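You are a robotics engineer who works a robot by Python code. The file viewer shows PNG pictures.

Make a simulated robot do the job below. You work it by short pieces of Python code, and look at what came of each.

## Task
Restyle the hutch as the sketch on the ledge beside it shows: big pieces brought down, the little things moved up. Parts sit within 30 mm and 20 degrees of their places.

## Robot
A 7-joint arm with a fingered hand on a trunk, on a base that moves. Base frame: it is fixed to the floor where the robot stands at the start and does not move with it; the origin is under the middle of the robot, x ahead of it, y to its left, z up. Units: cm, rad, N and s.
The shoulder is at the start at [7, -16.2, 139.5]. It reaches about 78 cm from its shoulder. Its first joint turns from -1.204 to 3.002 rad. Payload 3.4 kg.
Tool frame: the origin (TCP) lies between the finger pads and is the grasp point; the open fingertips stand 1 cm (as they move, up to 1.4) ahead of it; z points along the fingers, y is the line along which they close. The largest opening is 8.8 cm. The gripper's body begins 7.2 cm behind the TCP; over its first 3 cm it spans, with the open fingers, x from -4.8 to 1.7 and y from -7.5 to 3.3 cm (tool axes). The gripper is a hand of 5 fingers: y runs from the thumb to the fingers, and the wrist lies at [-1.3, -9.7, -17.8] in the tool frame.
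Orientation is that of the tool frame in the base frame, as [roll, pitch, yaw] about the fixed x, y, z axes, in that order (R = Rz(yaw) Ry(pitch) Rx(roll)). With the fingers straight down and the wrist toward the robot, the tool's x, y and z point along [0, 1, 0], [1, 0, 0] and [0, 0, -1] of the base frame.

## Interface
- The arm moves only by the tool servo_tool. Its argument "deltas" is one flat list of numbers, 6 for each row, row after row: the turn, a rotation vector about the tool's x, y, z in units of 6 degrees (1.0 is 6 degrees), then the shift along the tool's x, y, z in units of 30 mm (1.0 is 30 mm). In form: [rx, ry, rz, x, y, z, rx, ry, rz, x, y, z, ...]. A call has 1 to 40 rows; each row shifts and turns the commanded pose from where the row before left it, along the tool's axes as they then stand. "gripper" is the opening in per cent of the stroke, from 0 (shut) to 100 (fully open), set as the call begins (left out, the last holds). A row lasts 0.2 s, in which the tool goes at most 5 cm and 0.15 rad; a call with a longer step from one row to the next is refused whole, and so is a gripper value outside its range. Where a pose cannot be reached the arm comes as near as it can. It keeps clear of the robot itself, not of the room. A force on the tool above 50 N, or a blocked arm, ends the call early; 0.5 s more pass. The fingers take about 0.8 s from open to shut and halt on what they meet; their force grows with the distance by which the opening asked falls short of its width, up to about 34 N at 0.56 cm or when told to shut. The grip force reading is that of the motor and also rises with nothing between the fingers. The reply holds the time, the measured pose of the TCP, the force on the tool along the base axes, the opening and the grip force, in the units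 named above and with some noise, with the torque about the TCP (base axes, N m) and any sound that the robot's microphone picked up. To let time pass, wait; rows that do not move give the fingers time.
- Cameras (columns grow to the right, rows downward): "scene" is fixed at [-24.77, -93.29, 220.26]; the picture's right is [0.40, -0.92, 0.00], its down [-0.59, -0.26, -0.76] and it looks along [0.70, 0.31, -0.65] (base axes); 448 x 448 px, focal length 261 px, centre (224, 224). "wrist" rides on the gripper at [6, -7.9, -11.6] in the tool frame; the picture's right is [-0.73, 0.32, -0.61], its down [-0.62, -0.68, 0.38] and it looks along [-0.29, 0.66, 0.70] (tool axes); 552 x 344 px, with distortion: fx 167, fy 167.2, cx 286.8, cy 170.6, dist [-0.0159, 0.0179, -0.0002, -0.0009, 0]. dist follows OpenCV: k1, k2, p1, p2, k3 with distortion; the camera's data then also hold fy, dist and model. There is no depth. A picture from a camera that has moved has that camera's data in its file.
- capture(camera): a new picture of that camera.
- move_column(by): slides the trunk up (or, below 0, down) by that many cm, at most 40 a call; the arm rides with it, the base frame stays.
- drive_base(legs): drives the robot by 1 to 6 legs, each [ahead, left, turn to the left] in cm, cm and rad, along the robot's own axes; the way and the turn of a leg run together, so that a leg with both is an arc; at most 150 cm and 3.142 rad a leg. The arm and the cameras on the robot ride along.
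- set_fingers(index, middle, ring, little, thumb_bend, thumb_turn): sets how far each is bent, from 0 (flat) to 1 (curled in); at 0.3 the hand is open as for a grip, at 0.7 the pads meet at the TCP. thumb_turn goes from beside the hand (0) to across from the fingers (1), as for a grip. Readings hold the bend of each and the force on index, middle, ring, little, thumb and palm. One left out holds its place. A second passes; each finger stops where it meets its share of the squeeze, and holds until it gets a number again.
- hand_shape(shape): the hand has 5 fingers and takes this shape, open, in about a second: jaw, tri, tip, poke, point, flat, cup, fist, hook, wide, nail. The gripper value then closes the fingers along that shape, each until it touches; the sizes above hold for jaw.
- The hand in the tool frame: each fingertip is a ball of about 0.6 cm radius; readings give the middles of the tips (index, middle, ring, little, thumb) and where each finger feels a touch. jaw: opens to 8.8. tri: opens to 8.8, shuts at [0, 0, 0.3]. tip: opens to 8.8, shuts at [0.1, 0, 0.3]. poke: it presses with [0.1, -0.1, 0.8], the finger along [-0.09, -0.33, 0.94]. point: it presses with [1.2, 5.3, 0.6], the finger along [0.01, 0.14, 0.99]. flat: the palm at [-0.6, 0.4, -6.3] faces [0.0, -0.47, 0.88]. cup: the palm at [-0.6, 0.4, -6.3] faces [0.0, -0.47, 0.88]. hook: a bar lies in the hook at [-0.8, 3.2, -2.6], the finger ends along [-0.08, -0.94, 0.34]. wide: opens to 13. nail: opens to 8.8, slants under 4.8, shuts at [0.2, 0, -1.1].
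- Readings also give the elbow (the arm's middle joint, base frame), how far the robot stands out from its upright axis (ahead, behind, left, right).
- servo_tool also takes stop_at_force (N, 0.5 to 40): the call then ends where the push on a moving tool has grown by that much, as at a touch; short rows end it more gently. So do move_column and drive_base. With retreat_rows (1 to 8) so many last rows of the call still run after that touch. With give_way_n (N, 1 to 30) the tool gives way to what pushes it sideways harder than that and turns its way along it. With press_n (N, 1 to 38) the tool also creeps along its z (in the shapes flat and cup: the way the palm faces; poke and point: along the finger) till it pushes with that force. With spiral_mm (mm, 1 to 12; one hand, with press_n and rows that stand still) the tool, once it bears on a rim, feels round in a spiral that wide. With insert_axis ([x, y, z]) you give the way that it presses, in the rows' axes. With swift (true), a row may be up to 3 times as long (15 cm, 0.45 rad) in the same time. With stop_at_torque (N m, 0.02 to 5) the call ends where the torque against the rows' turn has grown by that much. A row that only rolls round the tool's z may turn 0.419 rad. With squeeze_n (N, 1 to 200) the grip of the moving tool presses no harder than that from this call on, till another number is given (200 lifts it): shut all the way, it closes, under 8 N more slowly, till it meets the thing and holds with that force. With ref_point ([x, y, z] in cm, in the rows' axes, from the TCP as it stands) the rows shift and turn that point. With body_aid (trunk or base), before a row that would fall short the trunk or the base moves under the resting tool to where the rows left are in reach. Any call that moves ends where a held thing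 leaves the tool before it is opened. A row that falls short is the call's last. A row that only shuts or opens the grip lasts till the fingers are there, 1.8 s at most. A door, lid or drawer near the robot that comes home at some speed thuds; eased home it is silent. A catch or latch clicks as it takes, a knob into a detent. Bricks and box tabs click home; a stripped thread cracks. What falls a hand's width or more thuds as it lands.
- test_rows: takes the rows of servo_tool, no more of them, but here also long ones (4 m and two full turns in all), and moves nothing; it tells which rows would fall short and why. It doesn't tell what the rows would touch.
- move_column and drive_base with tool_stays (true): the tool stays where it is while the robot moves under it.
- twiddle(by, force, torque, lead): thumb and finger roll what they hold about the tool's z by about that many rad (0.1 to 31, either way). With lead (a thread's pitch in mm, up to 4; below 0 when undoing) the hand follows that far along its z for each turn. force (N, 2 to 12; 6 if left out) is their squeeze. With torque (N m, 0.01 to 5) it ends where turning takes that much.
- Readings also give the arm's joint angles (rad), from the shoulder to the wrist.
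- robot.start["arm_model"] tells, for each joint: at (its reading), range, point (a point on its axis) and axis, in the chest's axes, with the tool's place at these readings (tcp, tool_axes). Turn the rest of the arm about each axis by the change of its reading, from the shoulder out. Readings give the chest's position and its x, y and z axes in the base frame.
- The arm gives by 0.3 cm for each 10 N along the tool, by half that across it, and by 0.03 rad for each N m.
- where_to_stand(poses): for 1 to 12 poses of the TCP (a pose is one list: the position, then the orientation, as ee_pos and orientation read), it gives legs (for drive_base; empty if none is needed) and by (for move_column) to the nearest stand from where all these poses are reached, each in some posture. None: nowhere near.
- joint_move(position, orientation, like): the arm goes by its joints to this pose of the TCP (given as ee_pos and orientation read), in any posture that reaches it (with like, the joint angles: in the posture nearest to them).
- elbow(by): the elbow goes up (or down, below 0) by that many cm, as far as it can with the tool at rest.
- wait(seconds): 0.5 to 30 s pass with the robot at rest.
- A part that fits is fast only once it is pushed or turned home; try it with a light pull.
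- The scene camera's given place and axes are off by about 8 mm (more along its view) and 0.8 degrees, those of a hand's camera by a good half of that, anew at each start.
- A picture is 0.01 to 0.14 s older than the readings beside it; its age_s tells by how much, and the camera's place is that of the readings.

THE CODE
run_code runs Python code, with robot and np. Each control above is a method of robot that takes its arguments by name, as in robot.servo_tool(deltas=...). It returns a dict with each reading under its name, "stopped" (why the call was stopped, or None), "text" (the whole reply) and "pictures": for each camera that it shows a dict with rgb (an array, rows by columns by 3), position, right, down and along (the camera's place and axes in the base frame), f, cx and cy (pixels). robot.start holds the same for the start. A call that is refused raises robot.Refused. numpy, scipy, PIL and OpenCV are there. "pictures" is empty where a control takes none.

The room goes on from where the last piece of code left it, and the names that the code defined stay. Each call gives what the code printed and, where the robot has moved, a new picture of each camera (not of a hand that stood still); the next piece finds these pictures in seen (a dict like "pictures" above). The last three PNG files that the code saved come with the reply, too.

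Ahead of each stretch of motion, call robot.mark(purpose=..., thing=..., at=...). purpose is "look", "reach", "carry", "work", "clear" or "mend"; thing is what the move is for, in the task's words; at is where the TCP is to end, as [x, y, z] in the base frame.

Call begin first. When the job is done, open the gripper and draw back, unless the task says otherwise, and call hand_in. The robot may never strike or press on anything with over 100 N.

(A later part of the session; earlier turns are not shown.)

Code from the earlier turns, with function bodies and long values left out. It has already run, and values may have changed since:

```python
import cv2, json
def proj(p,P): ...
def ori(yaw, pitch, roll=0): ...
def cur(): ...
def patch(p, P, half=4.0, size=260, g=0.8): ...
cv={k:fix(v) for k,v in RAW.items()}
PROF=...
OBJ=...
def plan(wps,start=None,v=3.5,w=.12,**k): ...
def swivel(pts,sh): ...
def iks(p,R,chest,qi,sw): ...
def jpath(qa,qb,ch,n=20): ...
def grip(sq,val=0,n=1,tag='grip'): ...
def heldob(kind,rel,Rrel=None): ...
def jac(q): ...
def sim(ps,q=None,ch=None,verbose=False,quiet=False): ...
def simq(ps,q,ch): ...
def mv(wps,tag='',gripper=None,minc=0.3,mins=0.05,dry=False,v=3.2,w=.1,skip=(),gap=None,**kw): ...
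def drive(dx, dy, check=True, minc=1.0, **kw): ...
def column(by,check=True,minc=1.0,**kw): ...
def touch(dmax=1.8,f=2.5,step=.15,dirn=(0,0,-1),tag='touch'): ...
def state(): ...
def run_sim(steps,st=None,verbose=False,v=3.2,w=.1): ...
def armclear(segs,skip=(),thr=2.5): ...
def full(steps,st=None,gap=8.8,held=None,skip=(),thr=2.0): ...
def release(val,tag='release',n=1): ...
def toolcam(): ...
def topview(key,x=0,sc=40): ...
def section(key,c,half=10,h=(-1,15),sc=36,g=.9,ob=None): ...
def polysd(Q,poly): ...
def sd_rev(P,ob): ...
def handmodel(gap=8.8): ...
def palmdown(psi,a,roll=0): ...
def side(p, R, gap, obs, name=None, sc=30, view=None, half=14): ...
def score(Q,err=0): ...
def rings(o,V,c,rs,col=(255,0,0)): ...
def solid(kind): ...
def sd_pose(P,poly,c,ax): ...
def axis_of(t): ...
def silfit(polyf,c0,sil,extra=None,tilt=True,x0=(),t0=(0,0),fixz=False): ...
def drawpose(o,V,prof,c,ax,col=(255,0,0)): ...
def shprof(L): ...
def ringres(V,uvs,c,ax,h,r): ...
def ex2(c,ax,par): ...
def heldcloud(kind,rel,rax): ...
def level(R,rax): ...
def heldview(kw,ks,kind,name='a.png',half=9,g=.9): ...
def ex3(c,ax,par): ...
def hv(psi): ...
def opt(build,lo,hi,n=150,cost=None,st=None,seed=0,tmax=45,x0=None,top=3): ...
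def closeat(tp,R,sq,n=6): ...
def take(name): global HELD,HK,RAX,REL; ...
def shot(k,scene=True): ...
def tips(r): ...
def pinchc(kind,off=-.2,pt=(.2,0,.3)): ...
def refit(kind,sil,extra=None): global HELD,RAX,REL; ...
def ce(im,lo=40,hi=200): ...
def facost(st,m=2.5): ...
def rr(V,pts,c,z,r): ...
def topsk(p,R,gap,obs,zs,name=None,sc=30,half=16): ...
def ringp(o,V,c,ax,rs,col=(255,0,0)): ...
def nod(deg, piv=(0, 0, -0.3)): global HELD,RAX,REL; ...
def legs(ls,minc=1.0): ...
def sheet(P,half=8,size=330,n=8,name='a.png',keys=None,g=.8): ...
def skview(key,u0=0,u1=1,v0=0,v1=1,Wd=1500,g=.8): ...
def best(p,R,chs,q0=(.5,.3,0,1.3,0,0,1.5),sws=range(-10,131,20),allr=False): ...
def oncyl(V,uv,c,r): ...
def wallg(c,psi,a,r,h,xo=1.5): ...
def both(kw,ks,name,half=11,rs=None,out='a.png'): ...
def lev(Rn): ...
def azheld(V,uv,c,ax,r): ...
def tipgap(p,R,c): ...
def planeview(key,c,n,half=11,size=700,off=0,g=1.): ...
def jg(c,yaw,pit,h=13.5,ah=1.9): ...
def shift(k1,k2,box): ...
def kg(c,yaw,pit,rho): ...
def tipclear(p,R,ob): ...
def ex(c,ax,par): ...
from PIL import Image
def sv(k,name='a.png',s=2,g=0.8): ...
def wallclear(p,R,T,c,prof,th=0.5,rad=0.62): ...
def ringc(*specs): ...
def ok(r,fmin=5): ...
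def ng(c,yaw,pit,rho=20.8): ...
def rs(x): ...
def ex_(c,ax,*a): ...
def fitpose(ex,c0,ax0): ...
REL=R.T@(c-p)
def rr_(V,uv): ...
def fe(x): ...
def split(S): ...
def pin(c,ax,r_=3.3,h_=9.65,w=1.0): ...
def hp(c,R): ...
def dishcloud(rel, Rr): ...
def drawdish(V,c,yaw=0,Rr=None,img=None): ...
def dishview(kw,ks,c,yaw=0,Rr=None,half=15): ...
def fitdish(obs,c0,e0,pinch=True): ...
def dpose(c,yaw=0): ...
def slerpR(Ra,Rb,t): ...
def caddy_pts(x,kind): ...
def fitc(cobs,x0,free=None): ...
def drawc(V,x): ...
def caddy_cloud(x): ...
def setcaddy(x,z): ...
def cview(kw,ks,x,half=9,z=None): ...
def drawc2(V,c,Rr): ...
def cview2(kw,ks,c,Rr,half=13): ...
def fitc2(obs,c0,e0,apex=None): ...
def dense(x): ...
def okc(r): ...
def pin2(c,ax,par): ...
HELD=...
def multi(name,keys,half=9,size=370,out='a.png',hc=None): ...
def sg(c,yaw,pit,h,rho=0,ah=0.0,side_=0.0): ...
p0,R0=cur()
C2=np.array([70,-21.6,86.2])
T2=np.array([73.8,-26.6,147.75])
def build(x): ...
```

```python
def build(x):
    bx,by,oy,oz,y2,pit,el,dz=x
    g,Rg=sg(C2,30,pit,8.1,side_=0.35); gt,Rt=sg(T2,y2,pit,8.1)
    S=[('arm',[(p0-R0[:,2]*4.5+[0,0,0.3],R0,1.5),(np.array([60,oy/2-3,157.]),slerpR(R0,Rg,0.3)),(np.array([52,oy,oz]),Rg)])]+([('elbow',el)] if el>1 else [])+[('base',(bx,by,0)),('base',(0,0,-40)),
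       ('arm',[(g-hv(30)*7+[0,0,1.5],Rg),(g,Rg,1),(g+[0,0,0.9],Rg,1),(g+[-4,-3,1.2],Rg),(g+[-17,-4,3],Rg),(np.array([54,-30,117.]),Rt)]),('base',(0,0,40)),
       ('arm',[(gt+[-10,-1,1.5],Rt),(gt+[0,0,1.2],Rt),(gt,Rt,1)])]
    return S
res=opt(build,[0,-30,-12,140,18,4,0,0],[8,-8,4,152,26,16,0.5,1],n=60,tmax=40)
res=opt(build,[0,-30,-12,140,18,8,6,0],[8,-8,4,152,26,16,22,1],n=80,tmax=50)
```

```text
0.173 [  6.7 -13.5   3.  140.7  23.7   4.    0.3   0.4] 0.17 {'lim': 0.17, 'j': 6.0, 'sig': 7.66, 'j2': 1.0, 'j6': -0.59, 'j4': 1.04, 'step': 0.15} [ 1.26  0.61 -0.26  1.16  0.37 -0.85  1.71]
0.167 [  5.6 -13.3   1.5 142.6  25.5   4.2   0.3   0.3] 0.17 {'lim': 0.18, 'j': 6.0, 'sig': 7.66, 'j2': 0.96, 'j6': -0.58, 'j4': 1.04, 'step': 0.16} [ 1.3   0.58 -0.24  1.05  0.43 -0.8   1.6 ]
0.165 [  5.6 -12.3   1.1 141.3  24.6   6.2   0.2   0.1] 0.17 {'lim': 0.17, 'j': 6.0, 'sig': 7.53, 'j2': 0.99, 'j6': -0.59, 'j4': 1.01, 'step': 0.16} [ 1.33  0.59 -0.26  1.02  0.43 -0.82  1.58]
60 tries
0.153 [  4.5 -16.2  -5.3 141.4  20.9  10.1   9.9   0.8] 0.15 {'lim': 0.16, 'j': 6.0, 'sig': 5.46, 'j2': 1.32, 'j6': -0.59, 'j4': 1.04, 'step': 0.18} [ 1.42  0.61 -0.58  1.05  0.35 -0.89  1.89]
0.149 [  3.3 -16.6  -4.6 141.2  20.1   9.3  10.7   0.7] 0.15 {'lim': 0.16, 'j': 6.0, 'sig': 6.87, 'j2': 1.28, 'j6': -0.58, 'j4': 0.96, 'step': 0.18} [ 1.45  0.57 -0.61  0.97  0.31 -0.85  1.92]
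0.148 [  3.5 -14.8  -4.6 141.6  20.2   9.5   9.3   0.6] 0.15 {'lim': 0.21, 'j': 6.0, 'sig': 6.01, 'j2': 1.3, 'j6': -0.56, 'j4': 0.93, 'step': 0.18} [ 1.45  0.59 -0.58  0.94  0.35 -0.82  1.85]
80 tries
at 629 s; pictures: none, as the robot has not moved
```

```python
x=[5.6,-13.5,1.5,141.5,24,6,0,0]; S=build(x)
S[0][1][2]=(np.array([50.5,1.5,141.5]),S[0][1][2][1])
g,Rg=sg(C2,30,6,8.1,side_=0.35)
full(S[:3]+[('arm',S[3][1][:2])],gap=4.6,skip=('epv','c2'),thr=2.5)
robot.mark(purpose='clear',thing='ruffled vase',at=[50.5,1.5,141.5])
r=mv(S[0][1][:1],'back',skip=('epv',))
shot(143);both('W143','S143','epv',half=14,out='b.png')
r=mv(S[0][1][1:],'out',gripper=54)
robot.mark(purpose='reach',thing='second candlestick',at=[float(v) for v in g])
r=legs([(5.6,-13.5)])
if r['stopped'] is None:
    r=column(-40)
    if r['stopped'] is None: r=mv([(g-hv(30)*5.5+[0,0,0.6],Rg)],'pre')
shot(144);Vw,Vs=both('W144','S144','c2',half=8);tips(r)
```

```text
arm {'lim': 0.14, 'j': 6.0, 'sig': 7.66, 'j2': 0.65, 'j6': -0.59, 'j4': 1.04, 'step': 0.09} err 0 step 0.09 end [ 0.46  0.34  0.06  2.25  0.12 -1.24  1.74] sw 16
 arm {'lim': 0.17, 'j': 6.0, 'sig': 8.58, 'j2': 0.56, 'j6': -0.6, 'j4': 1.4, 'step': 0.12} err 0 step 0.12 end [ 0.66  0.44  0.04  1.4   0.36 -0.6   1.51] sw 19
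score 0.14 {'lim': 0.14, 'j': 6.0, 'sig': 7.66, 'j2': 0.65, 'j6': -0.59, 'j4': 1.04, 'step': 0.12}
clear(21 rows): []
clear(6 rows): []
clear(15 rows): []
clear(15 rows): [(0.9, 'o:stand', 'thumb', 14)]
forearm: [(1.9, 'counter')]
clear(5 rows): []
  joints 0.26 {'lim': 0.63, 'j': 6.0, 'sig': 7.66, 'j2': 0.62, 'j6': -0.59, 'j4': 1.04, 'step': 0.07} step 0.07
back t 630.0 pos [66.88, -4.43, 159.96] F [0.8, 0.2, 0.3] M [-0.03, -0.02, -0.02] gap 3.23 ff [0.0, 0.0, 0.0, 0.0, 0.1, 0.0] q [1.431, 0.6, -0.646, 1.274, 0.22, -0.78, 0.532] elb [26.95, -8.13, 143.36] base [-6.36, 24.16, -0.011] chz 144.57  
clear(18 rows): []
  joints 0.14 {'lim': 0.14, 'j': 6.0, 'sig': 9.55, 'j2': 0.64, 'j6': -0.78, 'j4': 1.27, 'step': 0.09} step 0.09
out t 634.2 pos [50.31, 1.43, 141.35] F [0.9, -0.3, 0.2] M [0.0, 0.01, -0.03] gap 4.6 ff [0.0, 0.0, 0.1, 0.1, 0.1, 0.0] q [0.471, 0.326, 0.063, 2.244, 0.119, -1.244, 1.721] elb [16.45, -1.85, 119.9] base [-6.36, 24.16, -0.011] chz 144.51  
clear(9 rows): []
drive t 635.8 pos [55.71, -11.63, 141.5] F [0.9, 0.8, -0.5] M [-0.01, -0.02, -0.02] gap 4.6 ff [0.0, 0.0, 0.0, 0.0, 0.0, 0.0] q [0.473, 0.325, 0.059, 2.244, 0.115, -1.246, 1.721] elb [22.24, -15.35, 119.85] base [-0.19, 10.71, -0.007] chz 144.61  
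clear(22 rows): []
column t 641.0 pos [55.89, -11.89, 101.49] F [0.4, -0.3, 0.1] M [0.02, -0.02, 0.04] gap 4.6 ff [0.1, 0.0, 0.1, 0.0, 0.0, 0.0] q [0.476, 0.326, 0.059, 2.244, 0.117, -1.248, 1.721] elb [22.38, -15.36, 79.92] base [-0.18, 10.7, -0.007] chz 104.58  
clear(8 rows): []
  joints 0.17 {'lim': 0.17, 'j': 6.0, 'sig': 9.0, 'j2': 0.54, 'j6': -0.67, 'j4': 1.58, 'step': 0.12} step 0.12
pre t 643.0 pos [65.16, -25.01, 94.8] F [0.4, 0.0, 0.7] M [-0.01, 0.02, -0.01] gap 4.6 ff [0.0, 0.0, 0.0, 0.0, 0.0, 0.1] q [0.532, 0.536, 0.108, 1.578, 0.466, -0.677, 1.515] elb [21.83, -21.46, 83.32] base [-0.19, 10.7, -0.007] chz 104.55  
   [[0.57, 2.96, 0.41], [-0.85, 2.91, 0.35], [-2.32, 2.94, -0.07], [-3.59, 3.0, -0.96], [0.06, -2.98, 0.1]] None mean None gf 0.1
at 643 s; pictures: scene, wrist, b.png, a.png
```

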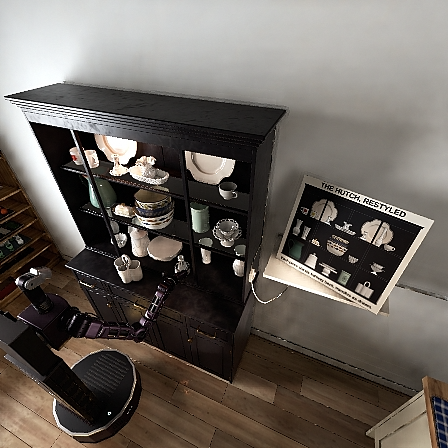

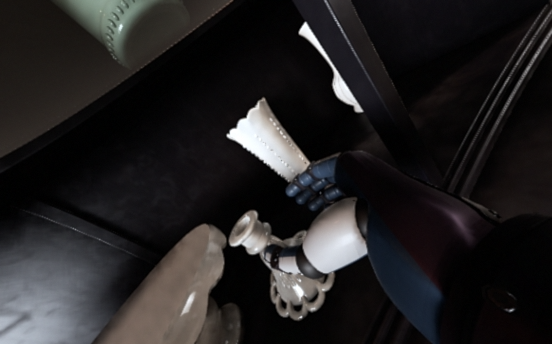

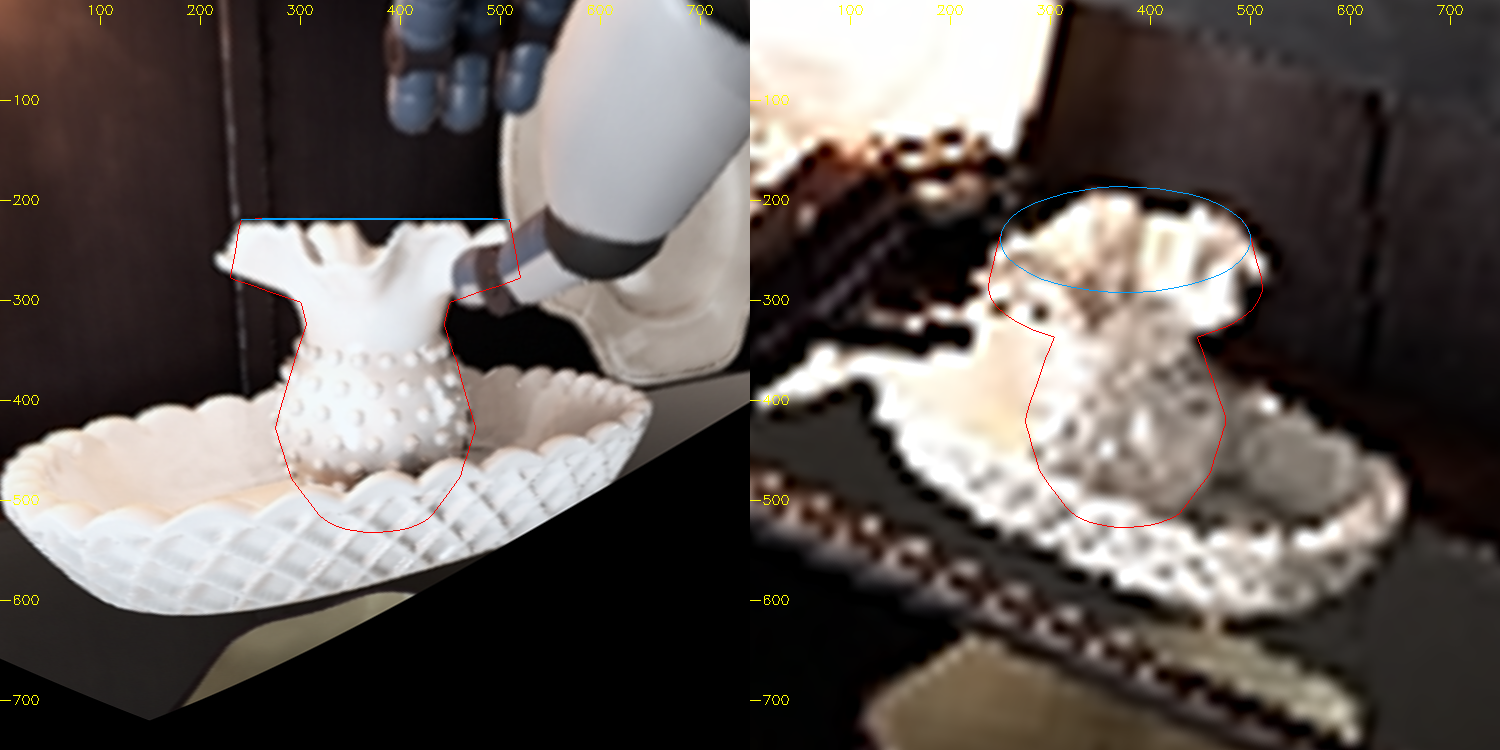

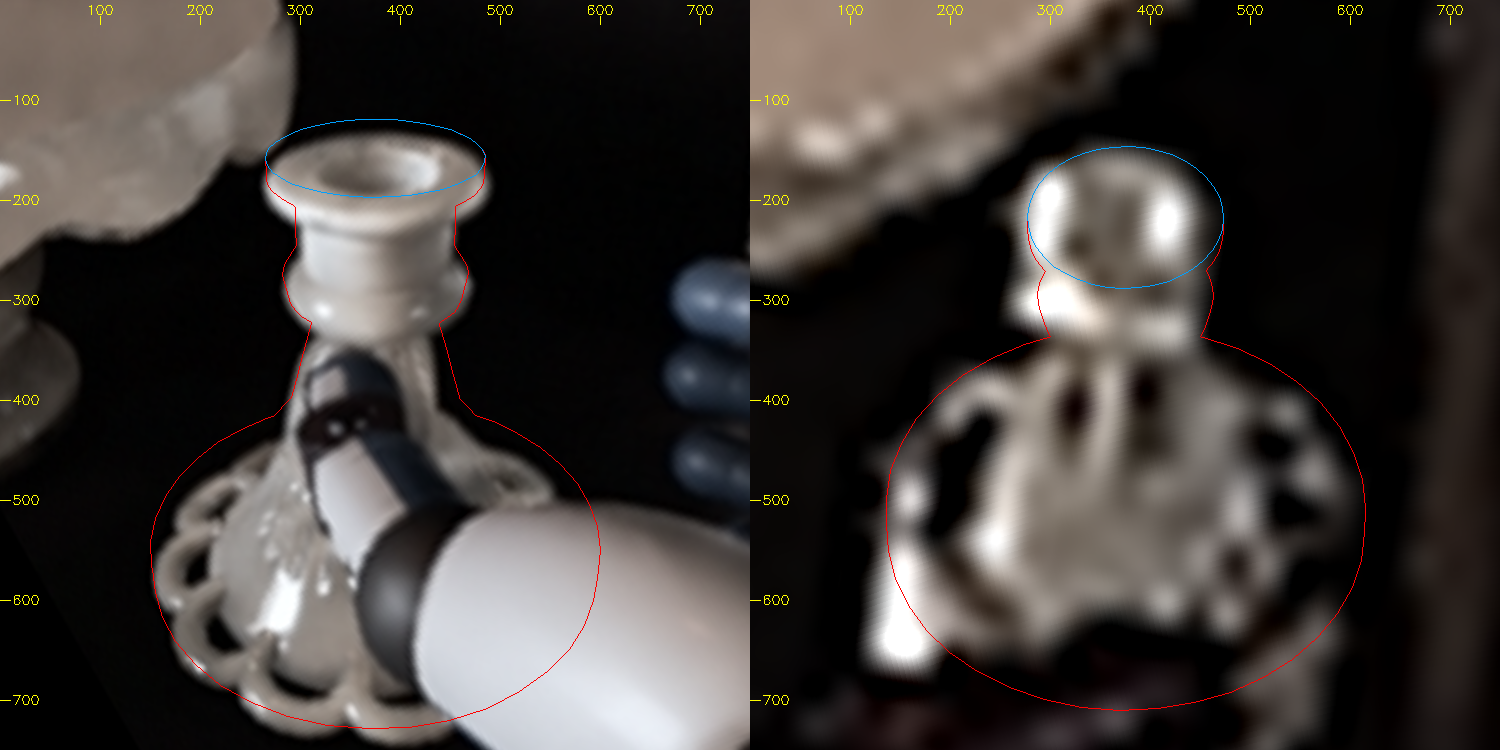

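```python
C2=np.array([69.8,-21.62,86.1]);OBJ['c2']=('candle',69.8,-21.62,86.2)
g,Rg=sg(C2,30,6,8.05,side_=0.3,ah=0.05)
r=mv([(g,Rg,1.0)],'beside',skip=('c2',),minc=0.0);tips(r)
if r['stopped'] is None and max(r['finger forces'])<2:
    r=closeat(g-0.3*hv(-60),Rg,10,n=7); r=grip(10,n=2)
shot(145);Vw,Vs=both('W145','S145','c2',half=8)
```

```text
clear(8 rows): [(0.9, 'o:stand', 'thumb', 7)]
  joints 0.3 {'lim': 0.74, 'j': 6.0, 'sig': 8.55, 'j2': 0.54, 'j6': -0.6, 'j4': 1.4, 'step': 0.03} step 0.03
beside t 645.1 pos [69.95, -21.74, 94.17] F [0.0, 0.0, -0.4] M [-0.02, 0.01, 0.03] gap 4.6 ff [0.0, 0.0, 0.1, 0.1, 0.0, 0.1] q [0.67, 0.415, 0.042, 1.398, 0.358, -0.613, 1.492] elb [26.3, -18.08, 84.38] base [-0.19, 10.7, -0.007] chz 104.55  
   [[0.57, 2.96, 0.41], [-0.85, 2.91, 0.35], [-2.32, 2.94, -0.07], [-3.59, 3.0, -0.96], [0.06, -2.98, 0.1]] None mean None gf 0.2
close t 646.7 pos [69.65, -21.79, 94.26] F [-0.2, -0.3, 0.7] M [0.03, 0.01, -0.02] gap 2.22 ff [4.9, 4.1, 0.0, 0.1, 8.3, 0.0] q [0.658, 0.415, 0.047, 1.414, 0.354, -0.606, 1.492] elb [25.69, -17.8, 83.83] base [-0.18, 10.7, -0.007] chz 104.55  
   [[0.49, 1.56, 0.41], [-0.93, 1.68, 0.38], [-2.28, 0.98, 0.03], [-3.66, 1.11, -1.04], [0.11, -2.16, 0.27]] [[0.52, 1.06, 0.42], [-0.93, 1.34, 0.4], None, None, [-0.03, -1.73, 0.24]] [0.23, -0.55, 0.36] 10.0
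grip t 647.2 pos [69.65, -21.79, 94.26] F [-0.2, -0.6, 1.4] M [0.01, 0.0, 0.0] gap 2.2 ff [4.9, 4.1, 0.1, 0.0, 8.5, 0.0] q [0.658, 0.415, 0.047, 1.414, 0.354, -0.606, 1.492] elb [25.69, -17.8, 83.83] base [-0.19, 10.7, -0.007] chz 104.55  
  gf 10.1 tips [[0.49, 1.56, 0.41], [-0.93, 1.68, 0.38], [-2.28, 0.98, 0.03], [-3.66, 1.11, -1.04], [0.11, -2.03, 0.29]] [('touch', [[0.5, 1.11, 0.41], [-0.95, 1.27, 0.43], None, None, [-0.05, -1.72, 0.38]])]
at 647 s; pictures: scene, wrist, a.png
```

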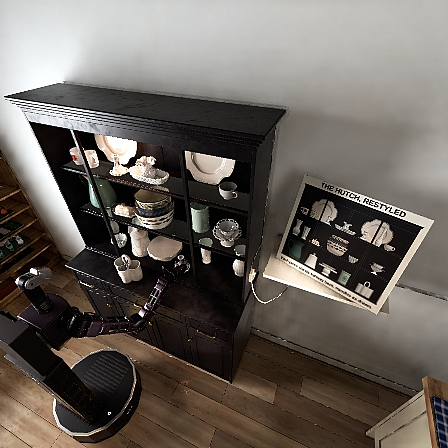

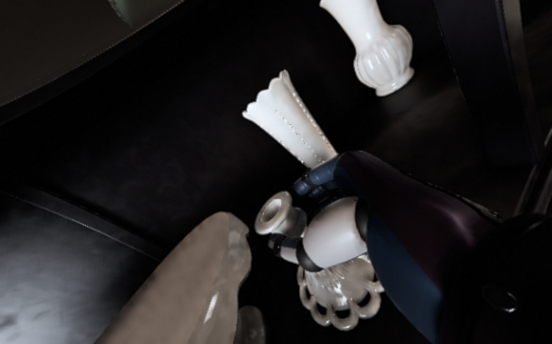

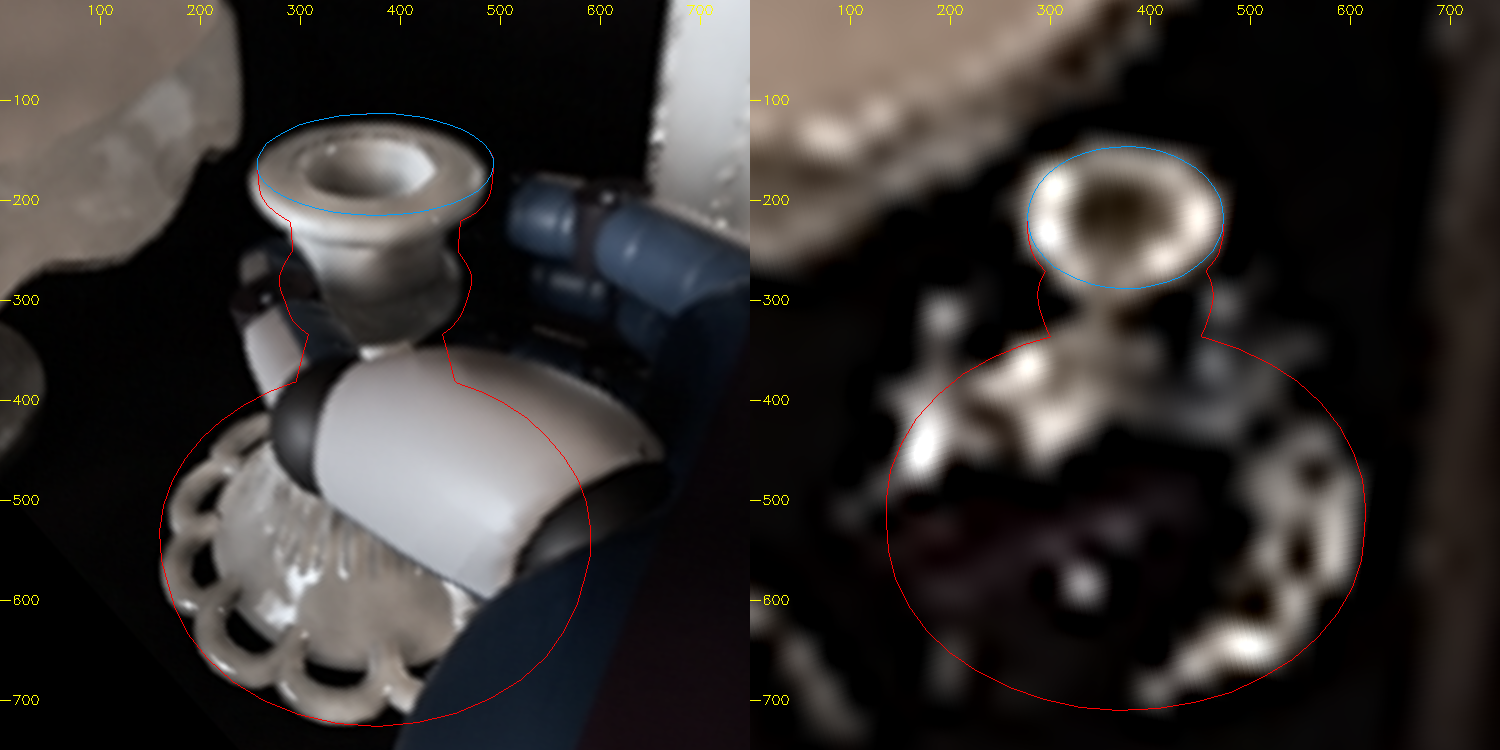

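```python
take('c2');p,R=cur()
T2=np.array([73.8,-26.6,147.75]);Rt=ori(24,6,0);gt=T2-Rt@REL
robot.mark(purpose='carry',thing='second candlestick',at=[float(v) for v in gt])
r=mv([(p+[-0.2,-0.4,1.0],R,0.6),(p+[-4,-3.2,1.5],R,1.6)],'lift',minc=-1,gap=2.2);tips(r)
shot(146);Vw,Vs=heldview('W146','S146','candle',half=8)
```

```text
clear(7 rows): [(-0.1, 'floor', 'HELD', 0), (1.2, 'o:stand', 'HELD', 0)]
  joints 0.29 {'lim': 0.73, 'j': 6.0, 'sig': 8.66, 'j2': 0.54, 'j6': -0.61, 'j4': 1.41, 'step': 0.04} step 0.04
lift t 649.3 pos [65.54, -25.1, 95.66] F [0.8, 0.2, -2.4] M [0.0, 0.01, 0.01] gap 2.12 ff [4.7, 4.8, 0.0, 0.1, 9.7, 0.1] q [0.559, 0.524, 0.113, 1.567, 0.466, -0.684, 1.496] elb [22.35, -21.15, 83.58] base [-0.18, 10.7, -0.007] chz 104.5  
   [[0.44, 1.41, 0.36], [-0.93, 1.68, 0.38], [-2.28, 0.98, 0.03], [-3.66, 1.11, -1.04], [0.02, -2.11, 0.18]] [[0.51, 0.96, 0.43], [-0.94, 1.31, 0.41], None, None, [0.05, -1.86, 0.23]] mean None gf 9.7
held base [ 65.69 -24.93  87.6 ] axis [-0. -0.  1.]
at 649 s; pictures: scene, wrist, a.png
```

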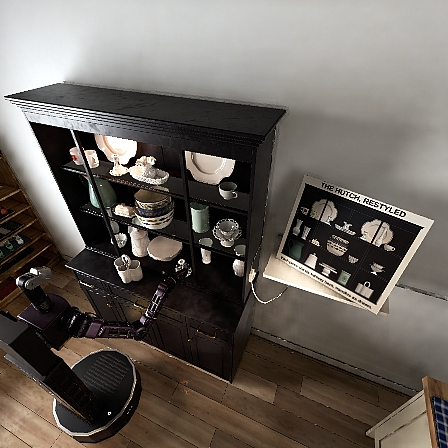

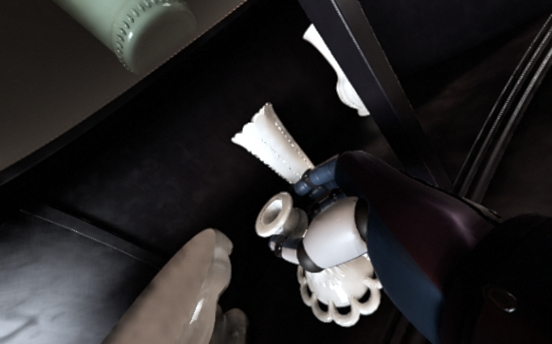

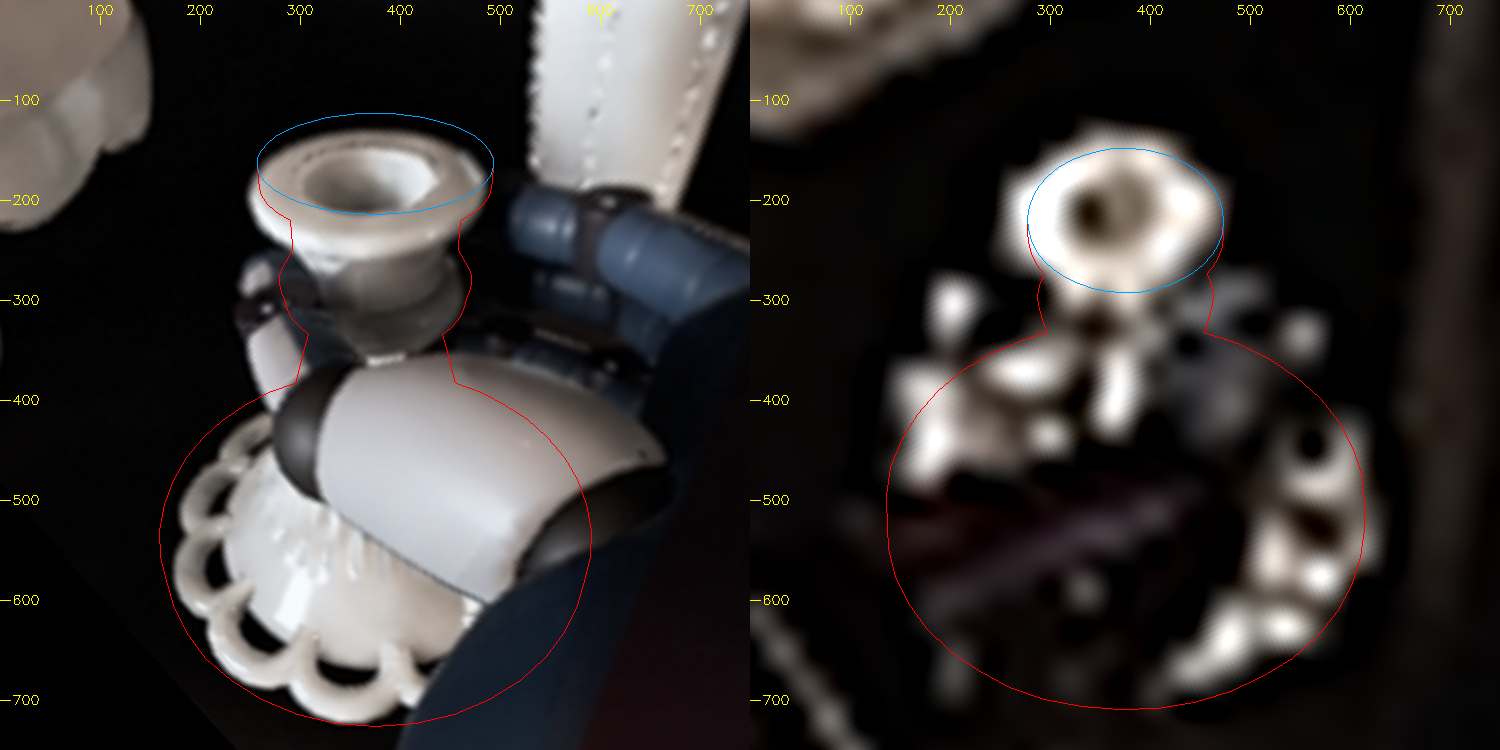

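```python
p,R=cur()
W1=[(np.array([55.5,-26,101.]),R),(np.array([55.5,-28,117.3]),Rt)]
W2=[(gt+[-10,-0.6,1.4],Rt),(gt+[0,0,1.1],Rt)]
full([('arm',W1),('base',(0,0,40)),('arm',W2)],gap=2.2,held=HELD,thr=2.5)
W1=[(np.array([55.5,-26,101.]),R),(np.array([54,-27,117.3]),Rt)]
full([('arm',W1),('base',(0,0,40)),('arm',W2)],gap=2.2,held=HELD,thr=2.5)
```

```text
arm {'lim': 0.06, 'j': 6.0, 'sig': 8.97, 'j2': 0.83, 'j6': -0.68, 'j4': 1.57, 'step': 0.12} err 0 step 0.12 end [ 0.9   0.83  0.13  1.9   0.55 -1.36  1.75] sw 22
 arm {'lim': 0.06, 'j': 6.0, 'sig': 8.05, 'j2': 0.83, 'j6': -0.86, 'j4': 1.03, 'step': 0.17} err 0 step 0.17 end [ 1.34  0.53 -0.19  1.03  0.35 -0.86  1.56] sw 18
score 0.06 {'lim': 0.06, 'j': 6.0, 'sig': 8.05, 'j2': 0.83, 'j6': -0.68, 'j4': 1.03, 'step': 0.17}
clear(11 rows): [(1.6, 'floor', 'HELD', 0)]
clear(15 rows): []
clear(8 rows): [(0.9, 'top', 'HELD', 6), (2.2, 'postR', 'palm', 3.5)]
forearm: []
 arm {'lim': 0.01, 'j': 6.0, 'sig': 8.97, 'j2': 0.84, 'j6': -0.68, 'j4': 1.57, 'step': 0.12} err 0 step 0.12 end [ 0.88  0.84  0.15  1.98  0.56 -1.41  1.78] sw 23
 arm {'lim': 0.01, 'j': 6.0, 'sig': 8.05, 'j2': 0.84, 'j6': -0.86, 'j4': 1.03, 'step': 0.17} err 0 step 0.17 end [ 1.34  0.53 -0.19  1.03  0.35 -0.86  1.57] sw 18
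score 0.01 {'lim': 0.01, 'j': 6.0, 'sig': 8.05, 'j2': 0.84, 'j6': -0.68, 'j4': 1.03, 'step': 0.17}
clear(11 rows): [(1.6, 'floor', 'HELD', 0)]
clear(15 rows): []
clear(8 rows): [(0.9, 'top', 'HELD', 6), (2.2, 'postR', 'palm', 3.5)]
forearm: []
at 649 s; pictures: none, as the robot has not moved
```

```python
Rt=ori(22,6,0);gt=T2-Rt@REL
W1=[(np.array([56.5,-26.5,100.]),R),(np.array([56,-27.5,109]),ori(20,6,0))]
W2=[(np.array([58,-27.5,157.3]),ori(18,5,0)),(gt+[0,0,1.2],Rt)]
full([('arm',W1),('base',(0,0,40)),('arm',W2)],gap=2.2,held=HELD,thr=2.5)
r=mv(W1,'out',gap=2.2)
if ok(r,3):
    r=column(40)
    if ok(r,3): r=mv(W2,'over top',gap=2.2,v=2.6)
tips(r)
shot(147);Vw,Vs=heldview('W147','S147','candle',half=10)
```

```text
arm {'lim': 0.16, 'j': 6.0, 'sig': 8.97, 'j2': 0.69, 'j6': -0.68, 'j4': 1.57, 'step': 0.12} err 0 step 0.12 end [ 0.62  0.69  0.24  2.02  0.36 -1.26  1.76] sw 22
 arm {'lim': 0.07, 'j': 6.0, 'sig': 8.48, 'j2': 0.71, 'j6': -0.88, 'j4': 1.05, 'step': 0.17} err 0 step 0.17 end [ 1.33  0.5  -0.15  1.05  0.27 -0.88  1.59] sw 16
score 0.07 {'lim': 0.07, 'j': 6.0, 'sig': 8.48, 'j2': 0.71, 'j6': -0.68, 'j4': 1.05, 'step': 0.17}
clear(8 rows): [(1.6, 'floor', 'HELD', 0)]
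clear(15 rows): []
clear(10 rows): [(1.0, 'top', 'HELD', 8)]
forearm: []
clear(8 rows): []
  joints 0.16 {'lim': 0.16, 'j': 6.0, 'sig': 8.97, 'j2': 0.69, 'j6': -0.68, 'j4': 1.57, 'step': 0.12} step 0.12
out t 651.3 pos [56.07, -27.39, 109.07] F [-0.5, 0.9, -2.8] M [-0.01, 0.03, 0.02] gap 2.18 ff [4.8, 4.7, 0.0, 0.0, 9.7, 0.1] q [0.644, 0.677, 0.216, 2.014, 0.353, -1.264, 1.758] elb [22.77, -25.11, 87.26] base [-0.19, 10.7, -0.007] chz 104.52  
clear(22 rows): []
column t 656.8 pos [56.2, -27.56, 148.98] F [-1.0, -0.3, -2.2] M [0.01, 0.0, -0.01] gap 2.17 ff [4.4, 4.6, 0.1, 0.0, 9.0, 0.1] q [0.639, 0.684, 0.213, 2.014, 0.354, -1.255, 1.766] elb [22.44, -25.5, 127.4] base [-0.18, 10.7, -0.007] chz 144.46  
clear(12 rows): [(1.0, 'top', 'HELD', 9.5)]
  joints 0.05 {'lim': 0.05, 'j': 6.0, 'sig': 8.53, 'j2': 0.71, 'j6': -0.88, 'j4': 1.05, 'step': 0.14} step 0.14
over top t 660.3 pos [73.71, -26.8, 157.24] F [-0.1, -0.6, -3.2] M [-0.02, 0.01, 0.0] gap 2.24 ff [4.1, 4.9, 0.0, 0.0, 8.9, 0.0] q [1.356, 0.524, -0.243, 1.045, 0.286, -0.878, 1.655] elb [33.04, -20.33, 141.46] base [-0.19, 10.7, -0.007] chz 144.48  
   [[0.39, 1.37, 0.33], [-0.93, 1.59, 0.21], [-2.28, 0.98, 0.03], [-3.66, 1.11, -1.04], [-0.05, -2.2, 0.2]] [[0.38, 1.09, 0.34], [-0.83, 1.34, 0.48], None, None, [-0.01, -1.83, 0.17]] mean None gf 9.4
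held base [ 73.83 -26.63 149.18] axis [ 0.01 -0.    1.  ]
at 660 s; pictures: scene, wrist, a.png
```

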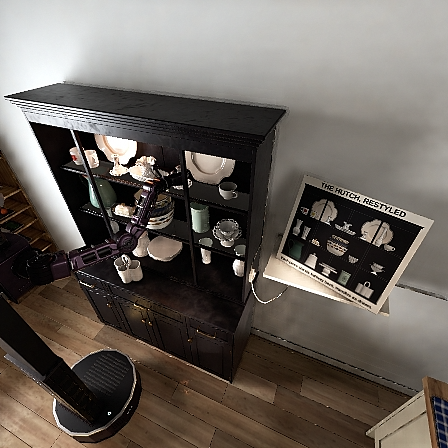

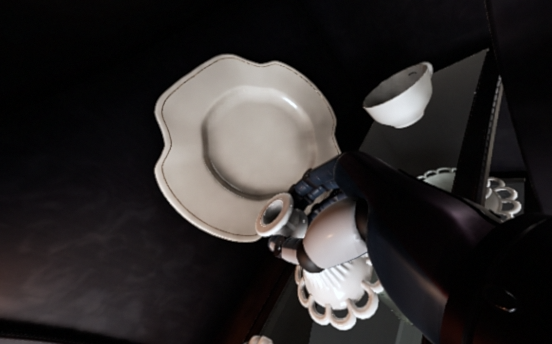

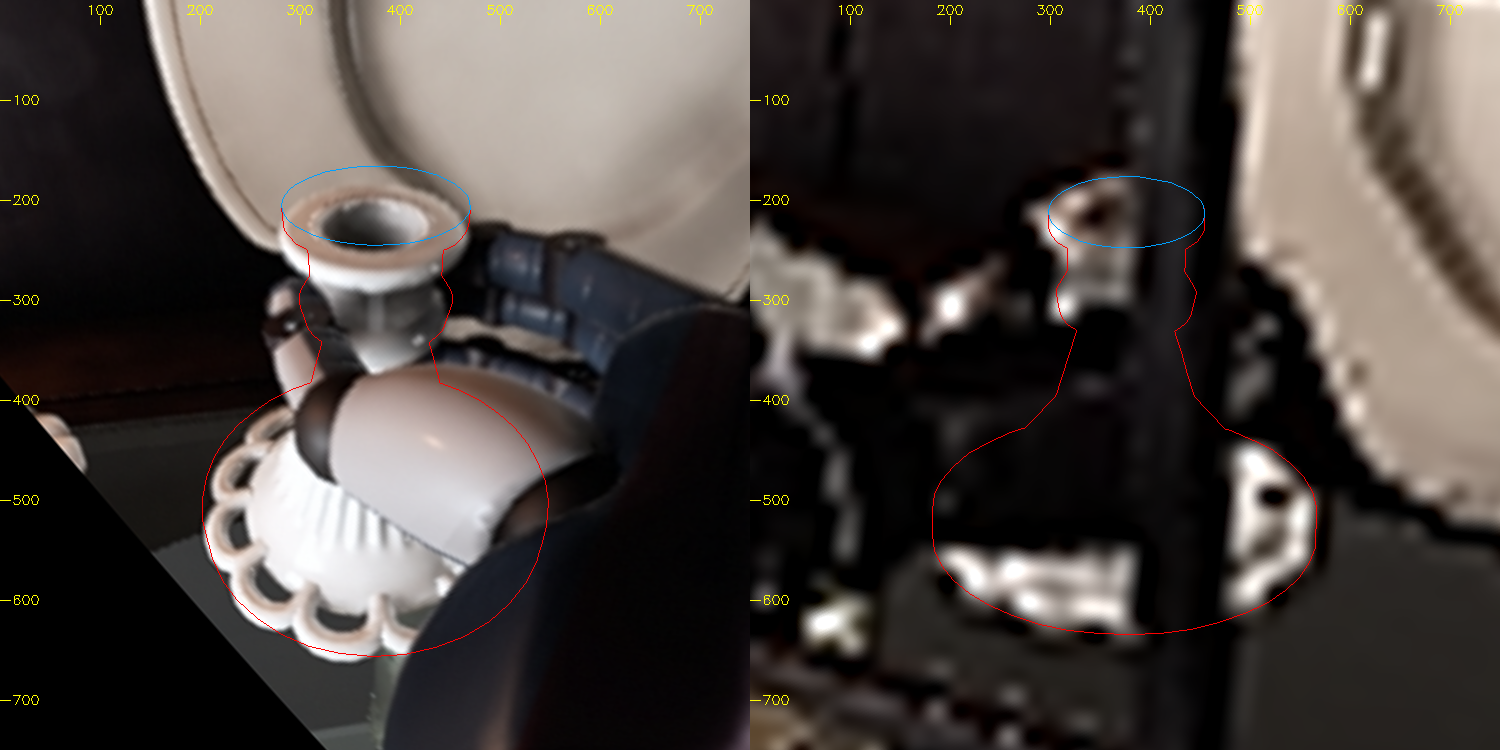

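```python
r=touch(dmax=2.2,f=3,step=0.18)
p,R=cur();print('base',p+R@REL)
if r['stopped']:
    robot.mark(purpose='clear',thing='second candlestick',at=[float(v) for v in p-hv(22)*7])
    r=release(56);tips(r)
    HELD=None; OBJ['c2']=('candle',*(p+R@REL)[:2],147.75)
shot(148);Vw,Vs=both('W148','S148','c2',half=10,out='b.png')
sheet(np.array([79.6,-32.7,125.]),half=11,size=370,n=12,name='a.png');
```

```text
touch t 662.6 pos [73.6, -26.65, 155.97] F [0.9, 0.7, -1.0] M [-0.04, 0.01, -0.02] gap 2.25 ff [3.9, 5.0, 0.0, 0.1, 9.0, 0.0] q [1.312, 0.527, -0.23, 1.077, 0.283, -0.866, 1.663] elb [32.97, -20.51, 140.15] base [-0.18, 10.7, -0.007] chz 144.47 STOP stopped in row 9: the force on the tool changed by as much as was asked; the commanded pose now lies on the row's line, as far along as the tool got
base [ 73.72 -26.49 147.91]
release t 663.9 pos [73.58, -26.67, 155.97] F [-0.6, 0.0, 0.1] M [0.04, 0.02, -0.03] gap 4.94 ff [0.0, 0.0, 0.1, 0.0, 0.0, 0.0] q [1.312, 0.527, -0.23, 1.075, 0.284, -0.866, 1.663] elb [32.97, -20.51, 140.15] base [-0.19, 10.7, -0.007] chz 144.47  
   [[0.5, 3.04, 0.32], [-0.89, 3.09, 0.39], [-2.31, 3.07, -0.03], [-3.61, 3.28, -0.98], [0.01, -3.19, 0.37]] None mean [0.15, 0.07, -0.26] gf 0.0
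['W72', 'W74', 'W73', 'W71', 'W70', 'W50', 'W52', 'W51', 'W117', 'W114', 'W115', 'W107', 'W116', 'W27', 'W91', 'W92', 'W93', 'W95', 'W94', 'W104', 'W148', 'W147', 'W16', 'W14', 'W13', 'W15', 'W46', 'W31', 'W75', 'W69', 'W77', 'W79', 'W80', 'W96', 'W78', 'W23', 'W81', 'W82', 'W47', 'W21', 'W22', 'W113', 'W76', 'W85', 'W84', 'W118', 'W20', 'W49', 'W119', 'W120', 'W140', 'W83', 'W125', 'W86', 'W139', 'W26', 'W24', 'W25', 'W66', 'W11', 'W3', 'W134', 'W48', 'W97', 'W10', 'W137', 'W136', 'W135', 'W101', 'W68', 'W138', 'W2', 'W65', 'W60', 'W64', 'W0', 'S', 'S100', 'S101', 'S102', 'S103', 'S104', 'S105', 'S106', 'S107', 'S108', 'S109', 'S110', 'S111', 'S112', 'S113', 'S114', 'S115', 'S116', 'S117', 'S118', 'S119', 'S12', 'S120', 'S121', 'S122', 'S123', 'S124', 'S125', 'S126', 'S127', 'S128', 'S129', 'S130', 'S131', 'S132', 'S133', 'S134', 'S135', 'S136', 'S137', 'S138', 'S139', 'S140', 'S141', 'S142', 'S143', 'S144', 'S145', 'S146', 'S147', 'S148', 'S16', 'S17', 'S18', 'S19', 'S23', 'S24', 'S25', 'S27', 'S30', 'S31', 'S32', 'S33', 'S34', 'S35', 'S36', 'S37', 'S38', 'S40', 'S41', 'S42', 'S43', 'S45', 'S46', 'S47', 'S48', 'S49', 'S5', 'S50', 'S51', 'S52', 'S53', 'S54', 'S55', 'S56', 'S57', 'S58', 'S59', 'S60', 'S62', 'S63', 'S64', 'S66', 'S68', 'S69', 'S70', 'S71', 'S72', 'S74', 'S75', 'S76', 'S78', 'S79', 'S80', 'S81', 'S82', 'S83', 'S84', 'S85', 'S86', 'S88', 'S89', 'S90', 'S91', 'S92', 'S93', 'S94', 'S95', 'S96', 'S97', 'S98', 'S99', 'W1']
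at 664 s; pictures: scene, wrist, b.png, a.png
```

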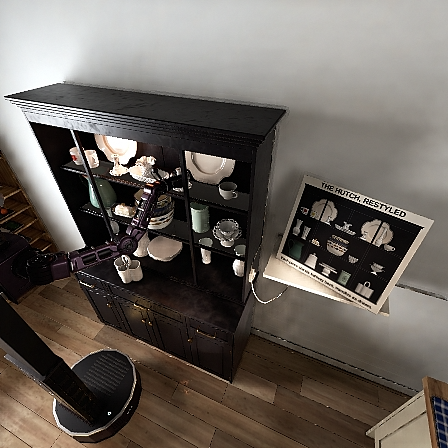

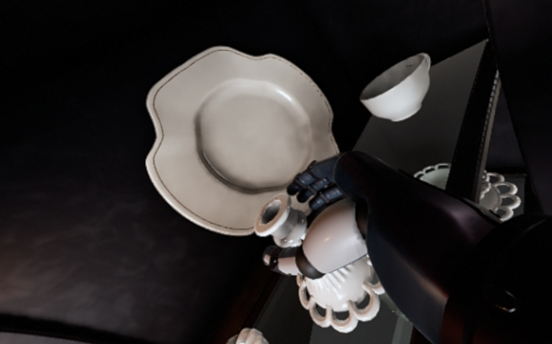

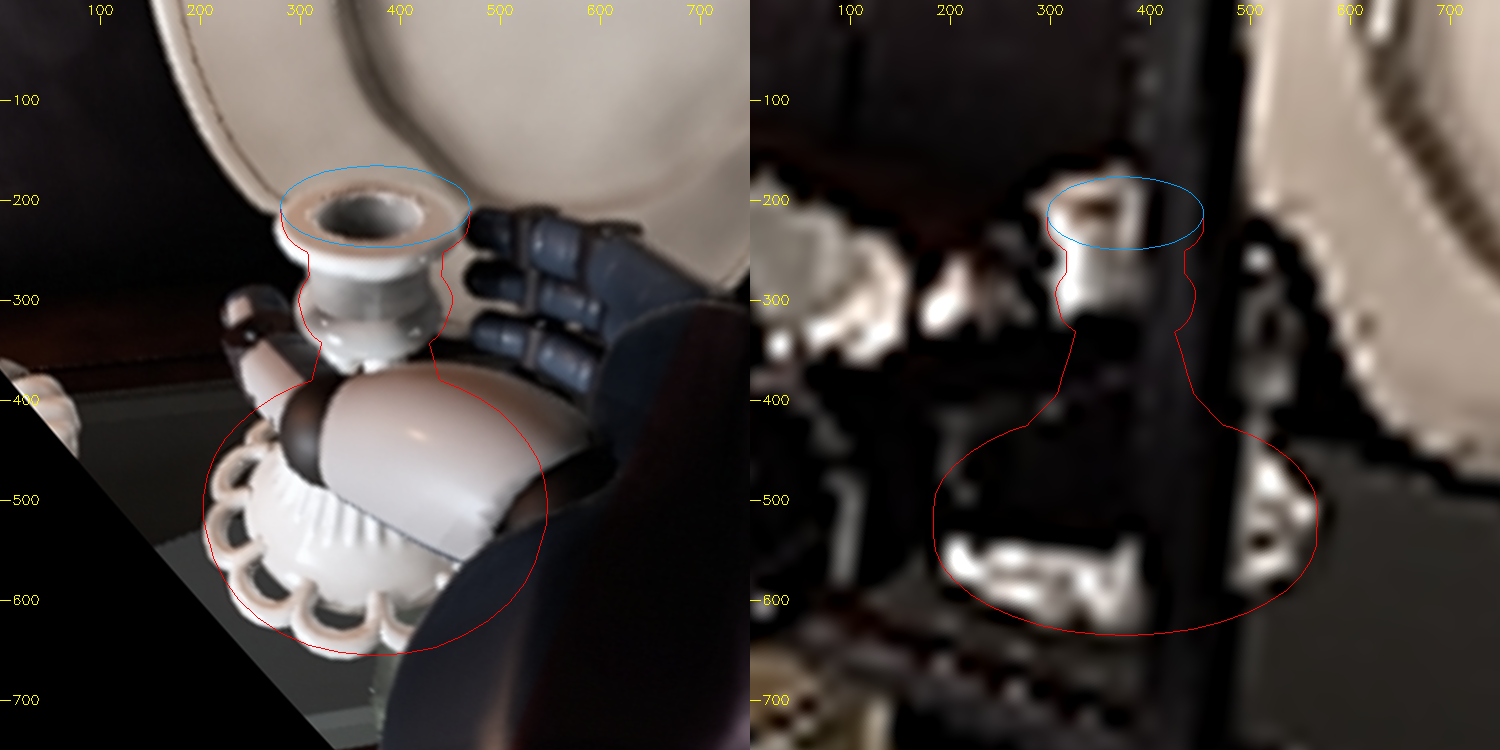

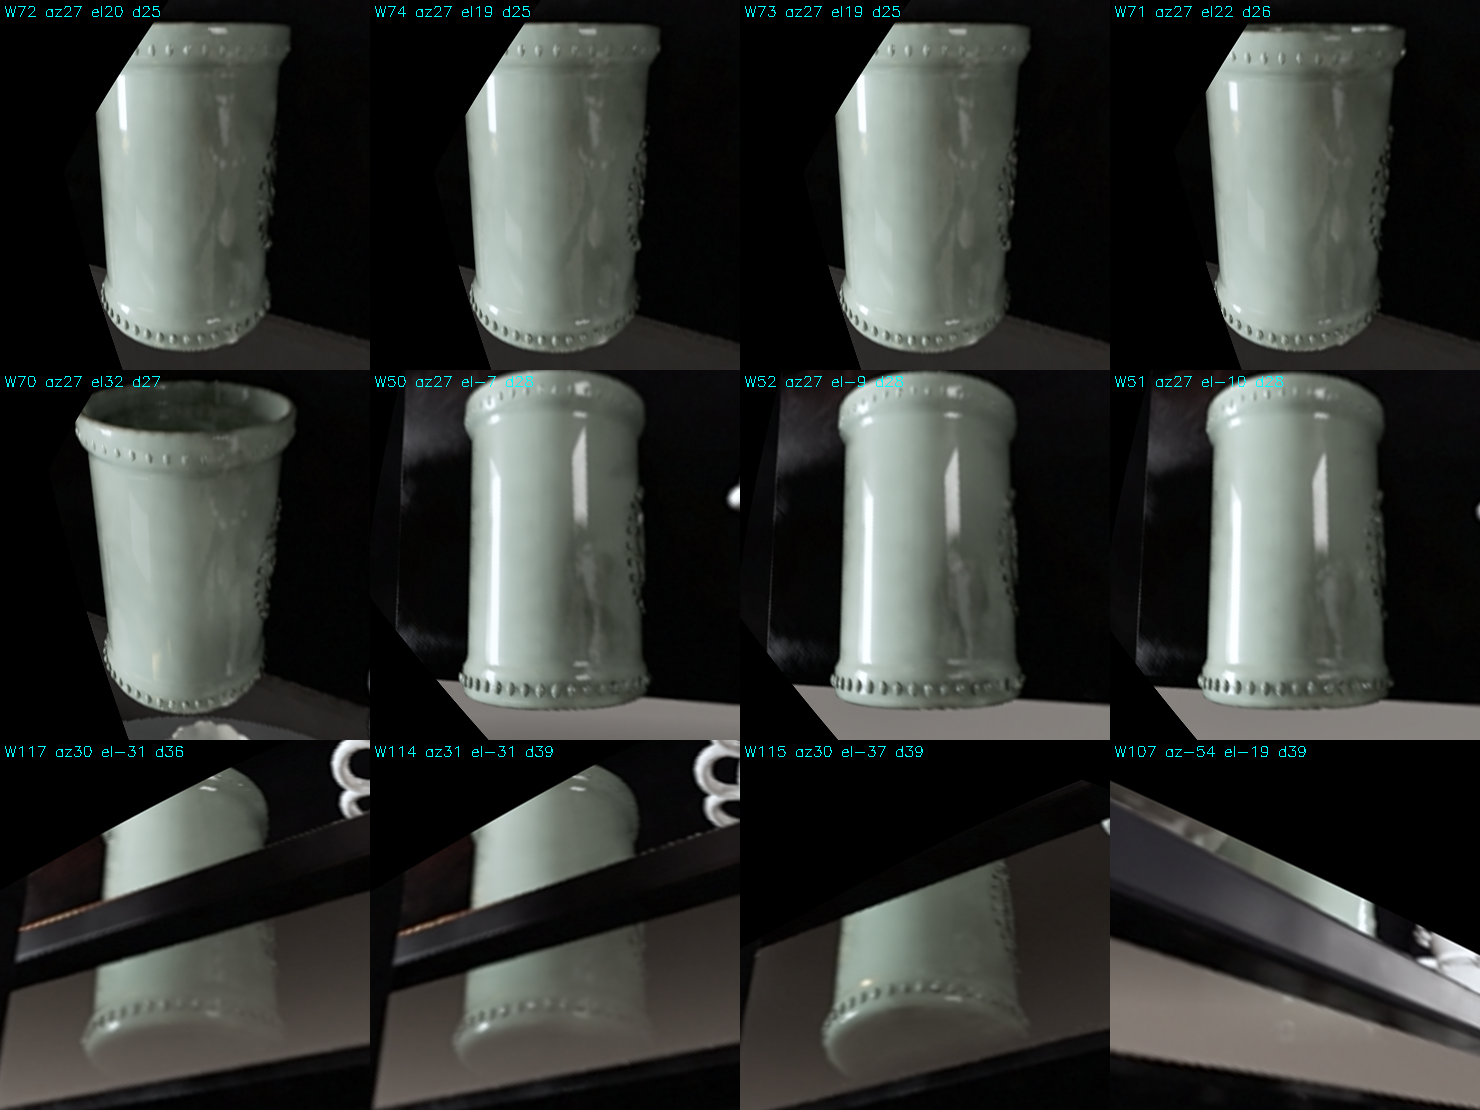

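```python
VV=multi('crock',['W70','W50','W96','W76','W47','W125','W118','S148'],half=11)
PROF['crock']=[(0,5.0),(1,5.3),(1.8,4.85),(15,4.8),(15.5,5.25),(17,5.25)]
p0,R0=cur()
K=np.array([79.6,-32.7,116.8]);TK=np.array([72.8,-26.8,86.2])
def kw_(c,psi,a=32,r=4.45,h=13.7): return wallg(c,psi,a,r,h,1.4)
def build(x):
    bx,by,el,ps1,ps2,ps3,dz0=x; dz=-30-dz0
    g,Rg=kw_(K,ps1); e,Re=kw_(K,ps1,39,4.0,17.2)
    ps4=ps3-(90-(ps1-ps2))
    S=[('arm',[(p0-hv(22)*4,R0,1.5),(p0-hv(22)*8+[0,0.5,0.5],R0),(np.array([56,-27,152.]),slerpR(R0,Re,0.3)),(np.array([57,-27,e[2]-dz0]),palmdown(ps1,50))])]
    if el>1:S+=[('elbow',el)]
    if abs(bx)+abs(by)>0.5:S+=[('base',(bx,by,0))]
    if dz0<-1:S+=[('base',(0,0,dz0))]
    l=g+[0,0,1.3]; g2,R2=kw_(TK,ps2); o,Ro=kw_(np.array([57,-26.5,118.1]),(ps1+ps2)/2)
    S+=[('arm',[(e,Re),(g,Rg,1),(l,Rg,1),(l+[-9,5,0],Rg),(o,Ro)]),('base',(0,0,dz)),
        ('arm',[(g2+[0,0,1.2],R2),(g2,R2,1)]+[kw_(TK,p_) for p_ in np.linspace(ps2,ps3,4)[1:]]+[kw_(TK,p_) for p_ in np.linspace(ps3,ps4,4)[1:]])]
    return S
res=opt(build,[0,0,0,-12,-48,8,0],[0.1,0.1,20,-8,-35,14,0.1],n=50,tmax=40)
res=opt(build,[-3,-8,0,-12,-48,8,0],[6,14,20,-8,-35,14,0.1],n=70,tmax=50)
```

```text
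-0.017 [  0.    0.1   5.2 -11.1 -42.3   9.    0. ] -0.02 {'lim': 0.0, 'j': 6.0, 'sig': 2.47, 'j2': 1.31, 'j6': -0.34, 'j4': 0.61, 'step': 0.35} [ 1.3   0.53 -1.17  1.05  0.06 -1.38  1.38]
-0.017 [  0.    0.1   4.6 -11.8 -42.7   9.2   0. ] -0.02 {'lim': -0.02, 'j': 6.0, 'sig': 2.69, 'j2': 1.29, 'j6': -0.37, 'j4': 0.62, 'step': 0.34} [ 1.28  0.52 -1.11  1.04  0.03 -1.38  1.35]
-0.018 [  0.1   0.    0.  -11.8 -37.5  13.4   0.1] -0.02 {'lim': 0.03, 'j': 6.0, 'sig': 3.06, 'j2': 1.2, 'j6': -0.44, 'j4': 0.62, 'step': 0.35} [ 1.22  0.46 -0.94  1.02 -0.1  -1.39  1.28]
50 tries
0.083 [  2.1  -0.3  12.5 -11.2 -36.2  10.4   0. ] 0.08 {'lim': 0.08, 'j': 3.0, 'sig': 3.76, 'j2': 1.42, 'j6': -0.06, 'j4': 0.88, 'step': 0.22} [ 1.78  0.47 -2.22  1.11  0.74 -1.31  1.9 ]
0.043 [  5.9   1.9  11.1  -8.  -44.5  10.9   0.1] 0.04 {'lim': 0.04, 'j': 6.0, 'sig': 3.48, 'j2': 1.48, 'j6': -0.05, 'j4': 1.06, 'step': 0.2} [ 1.71  0.85 -1.95  1.54  0.43 -1.32  1.77]
0.004 [  6.    0.5  11.4  -8.  -44.5  11.2   0.1] 0.0 {'lim': 0.0, 'j': 6.0, 'sig': 4.17, 'j2': 1.44, 'j6': -0.1, 'j4': 1.07, 'step': 0.19} [ 1.74  0.82 -2.    1.56  0.44 -1.35  1.81]
70 tries
at 664 s; pictures: a.png
```

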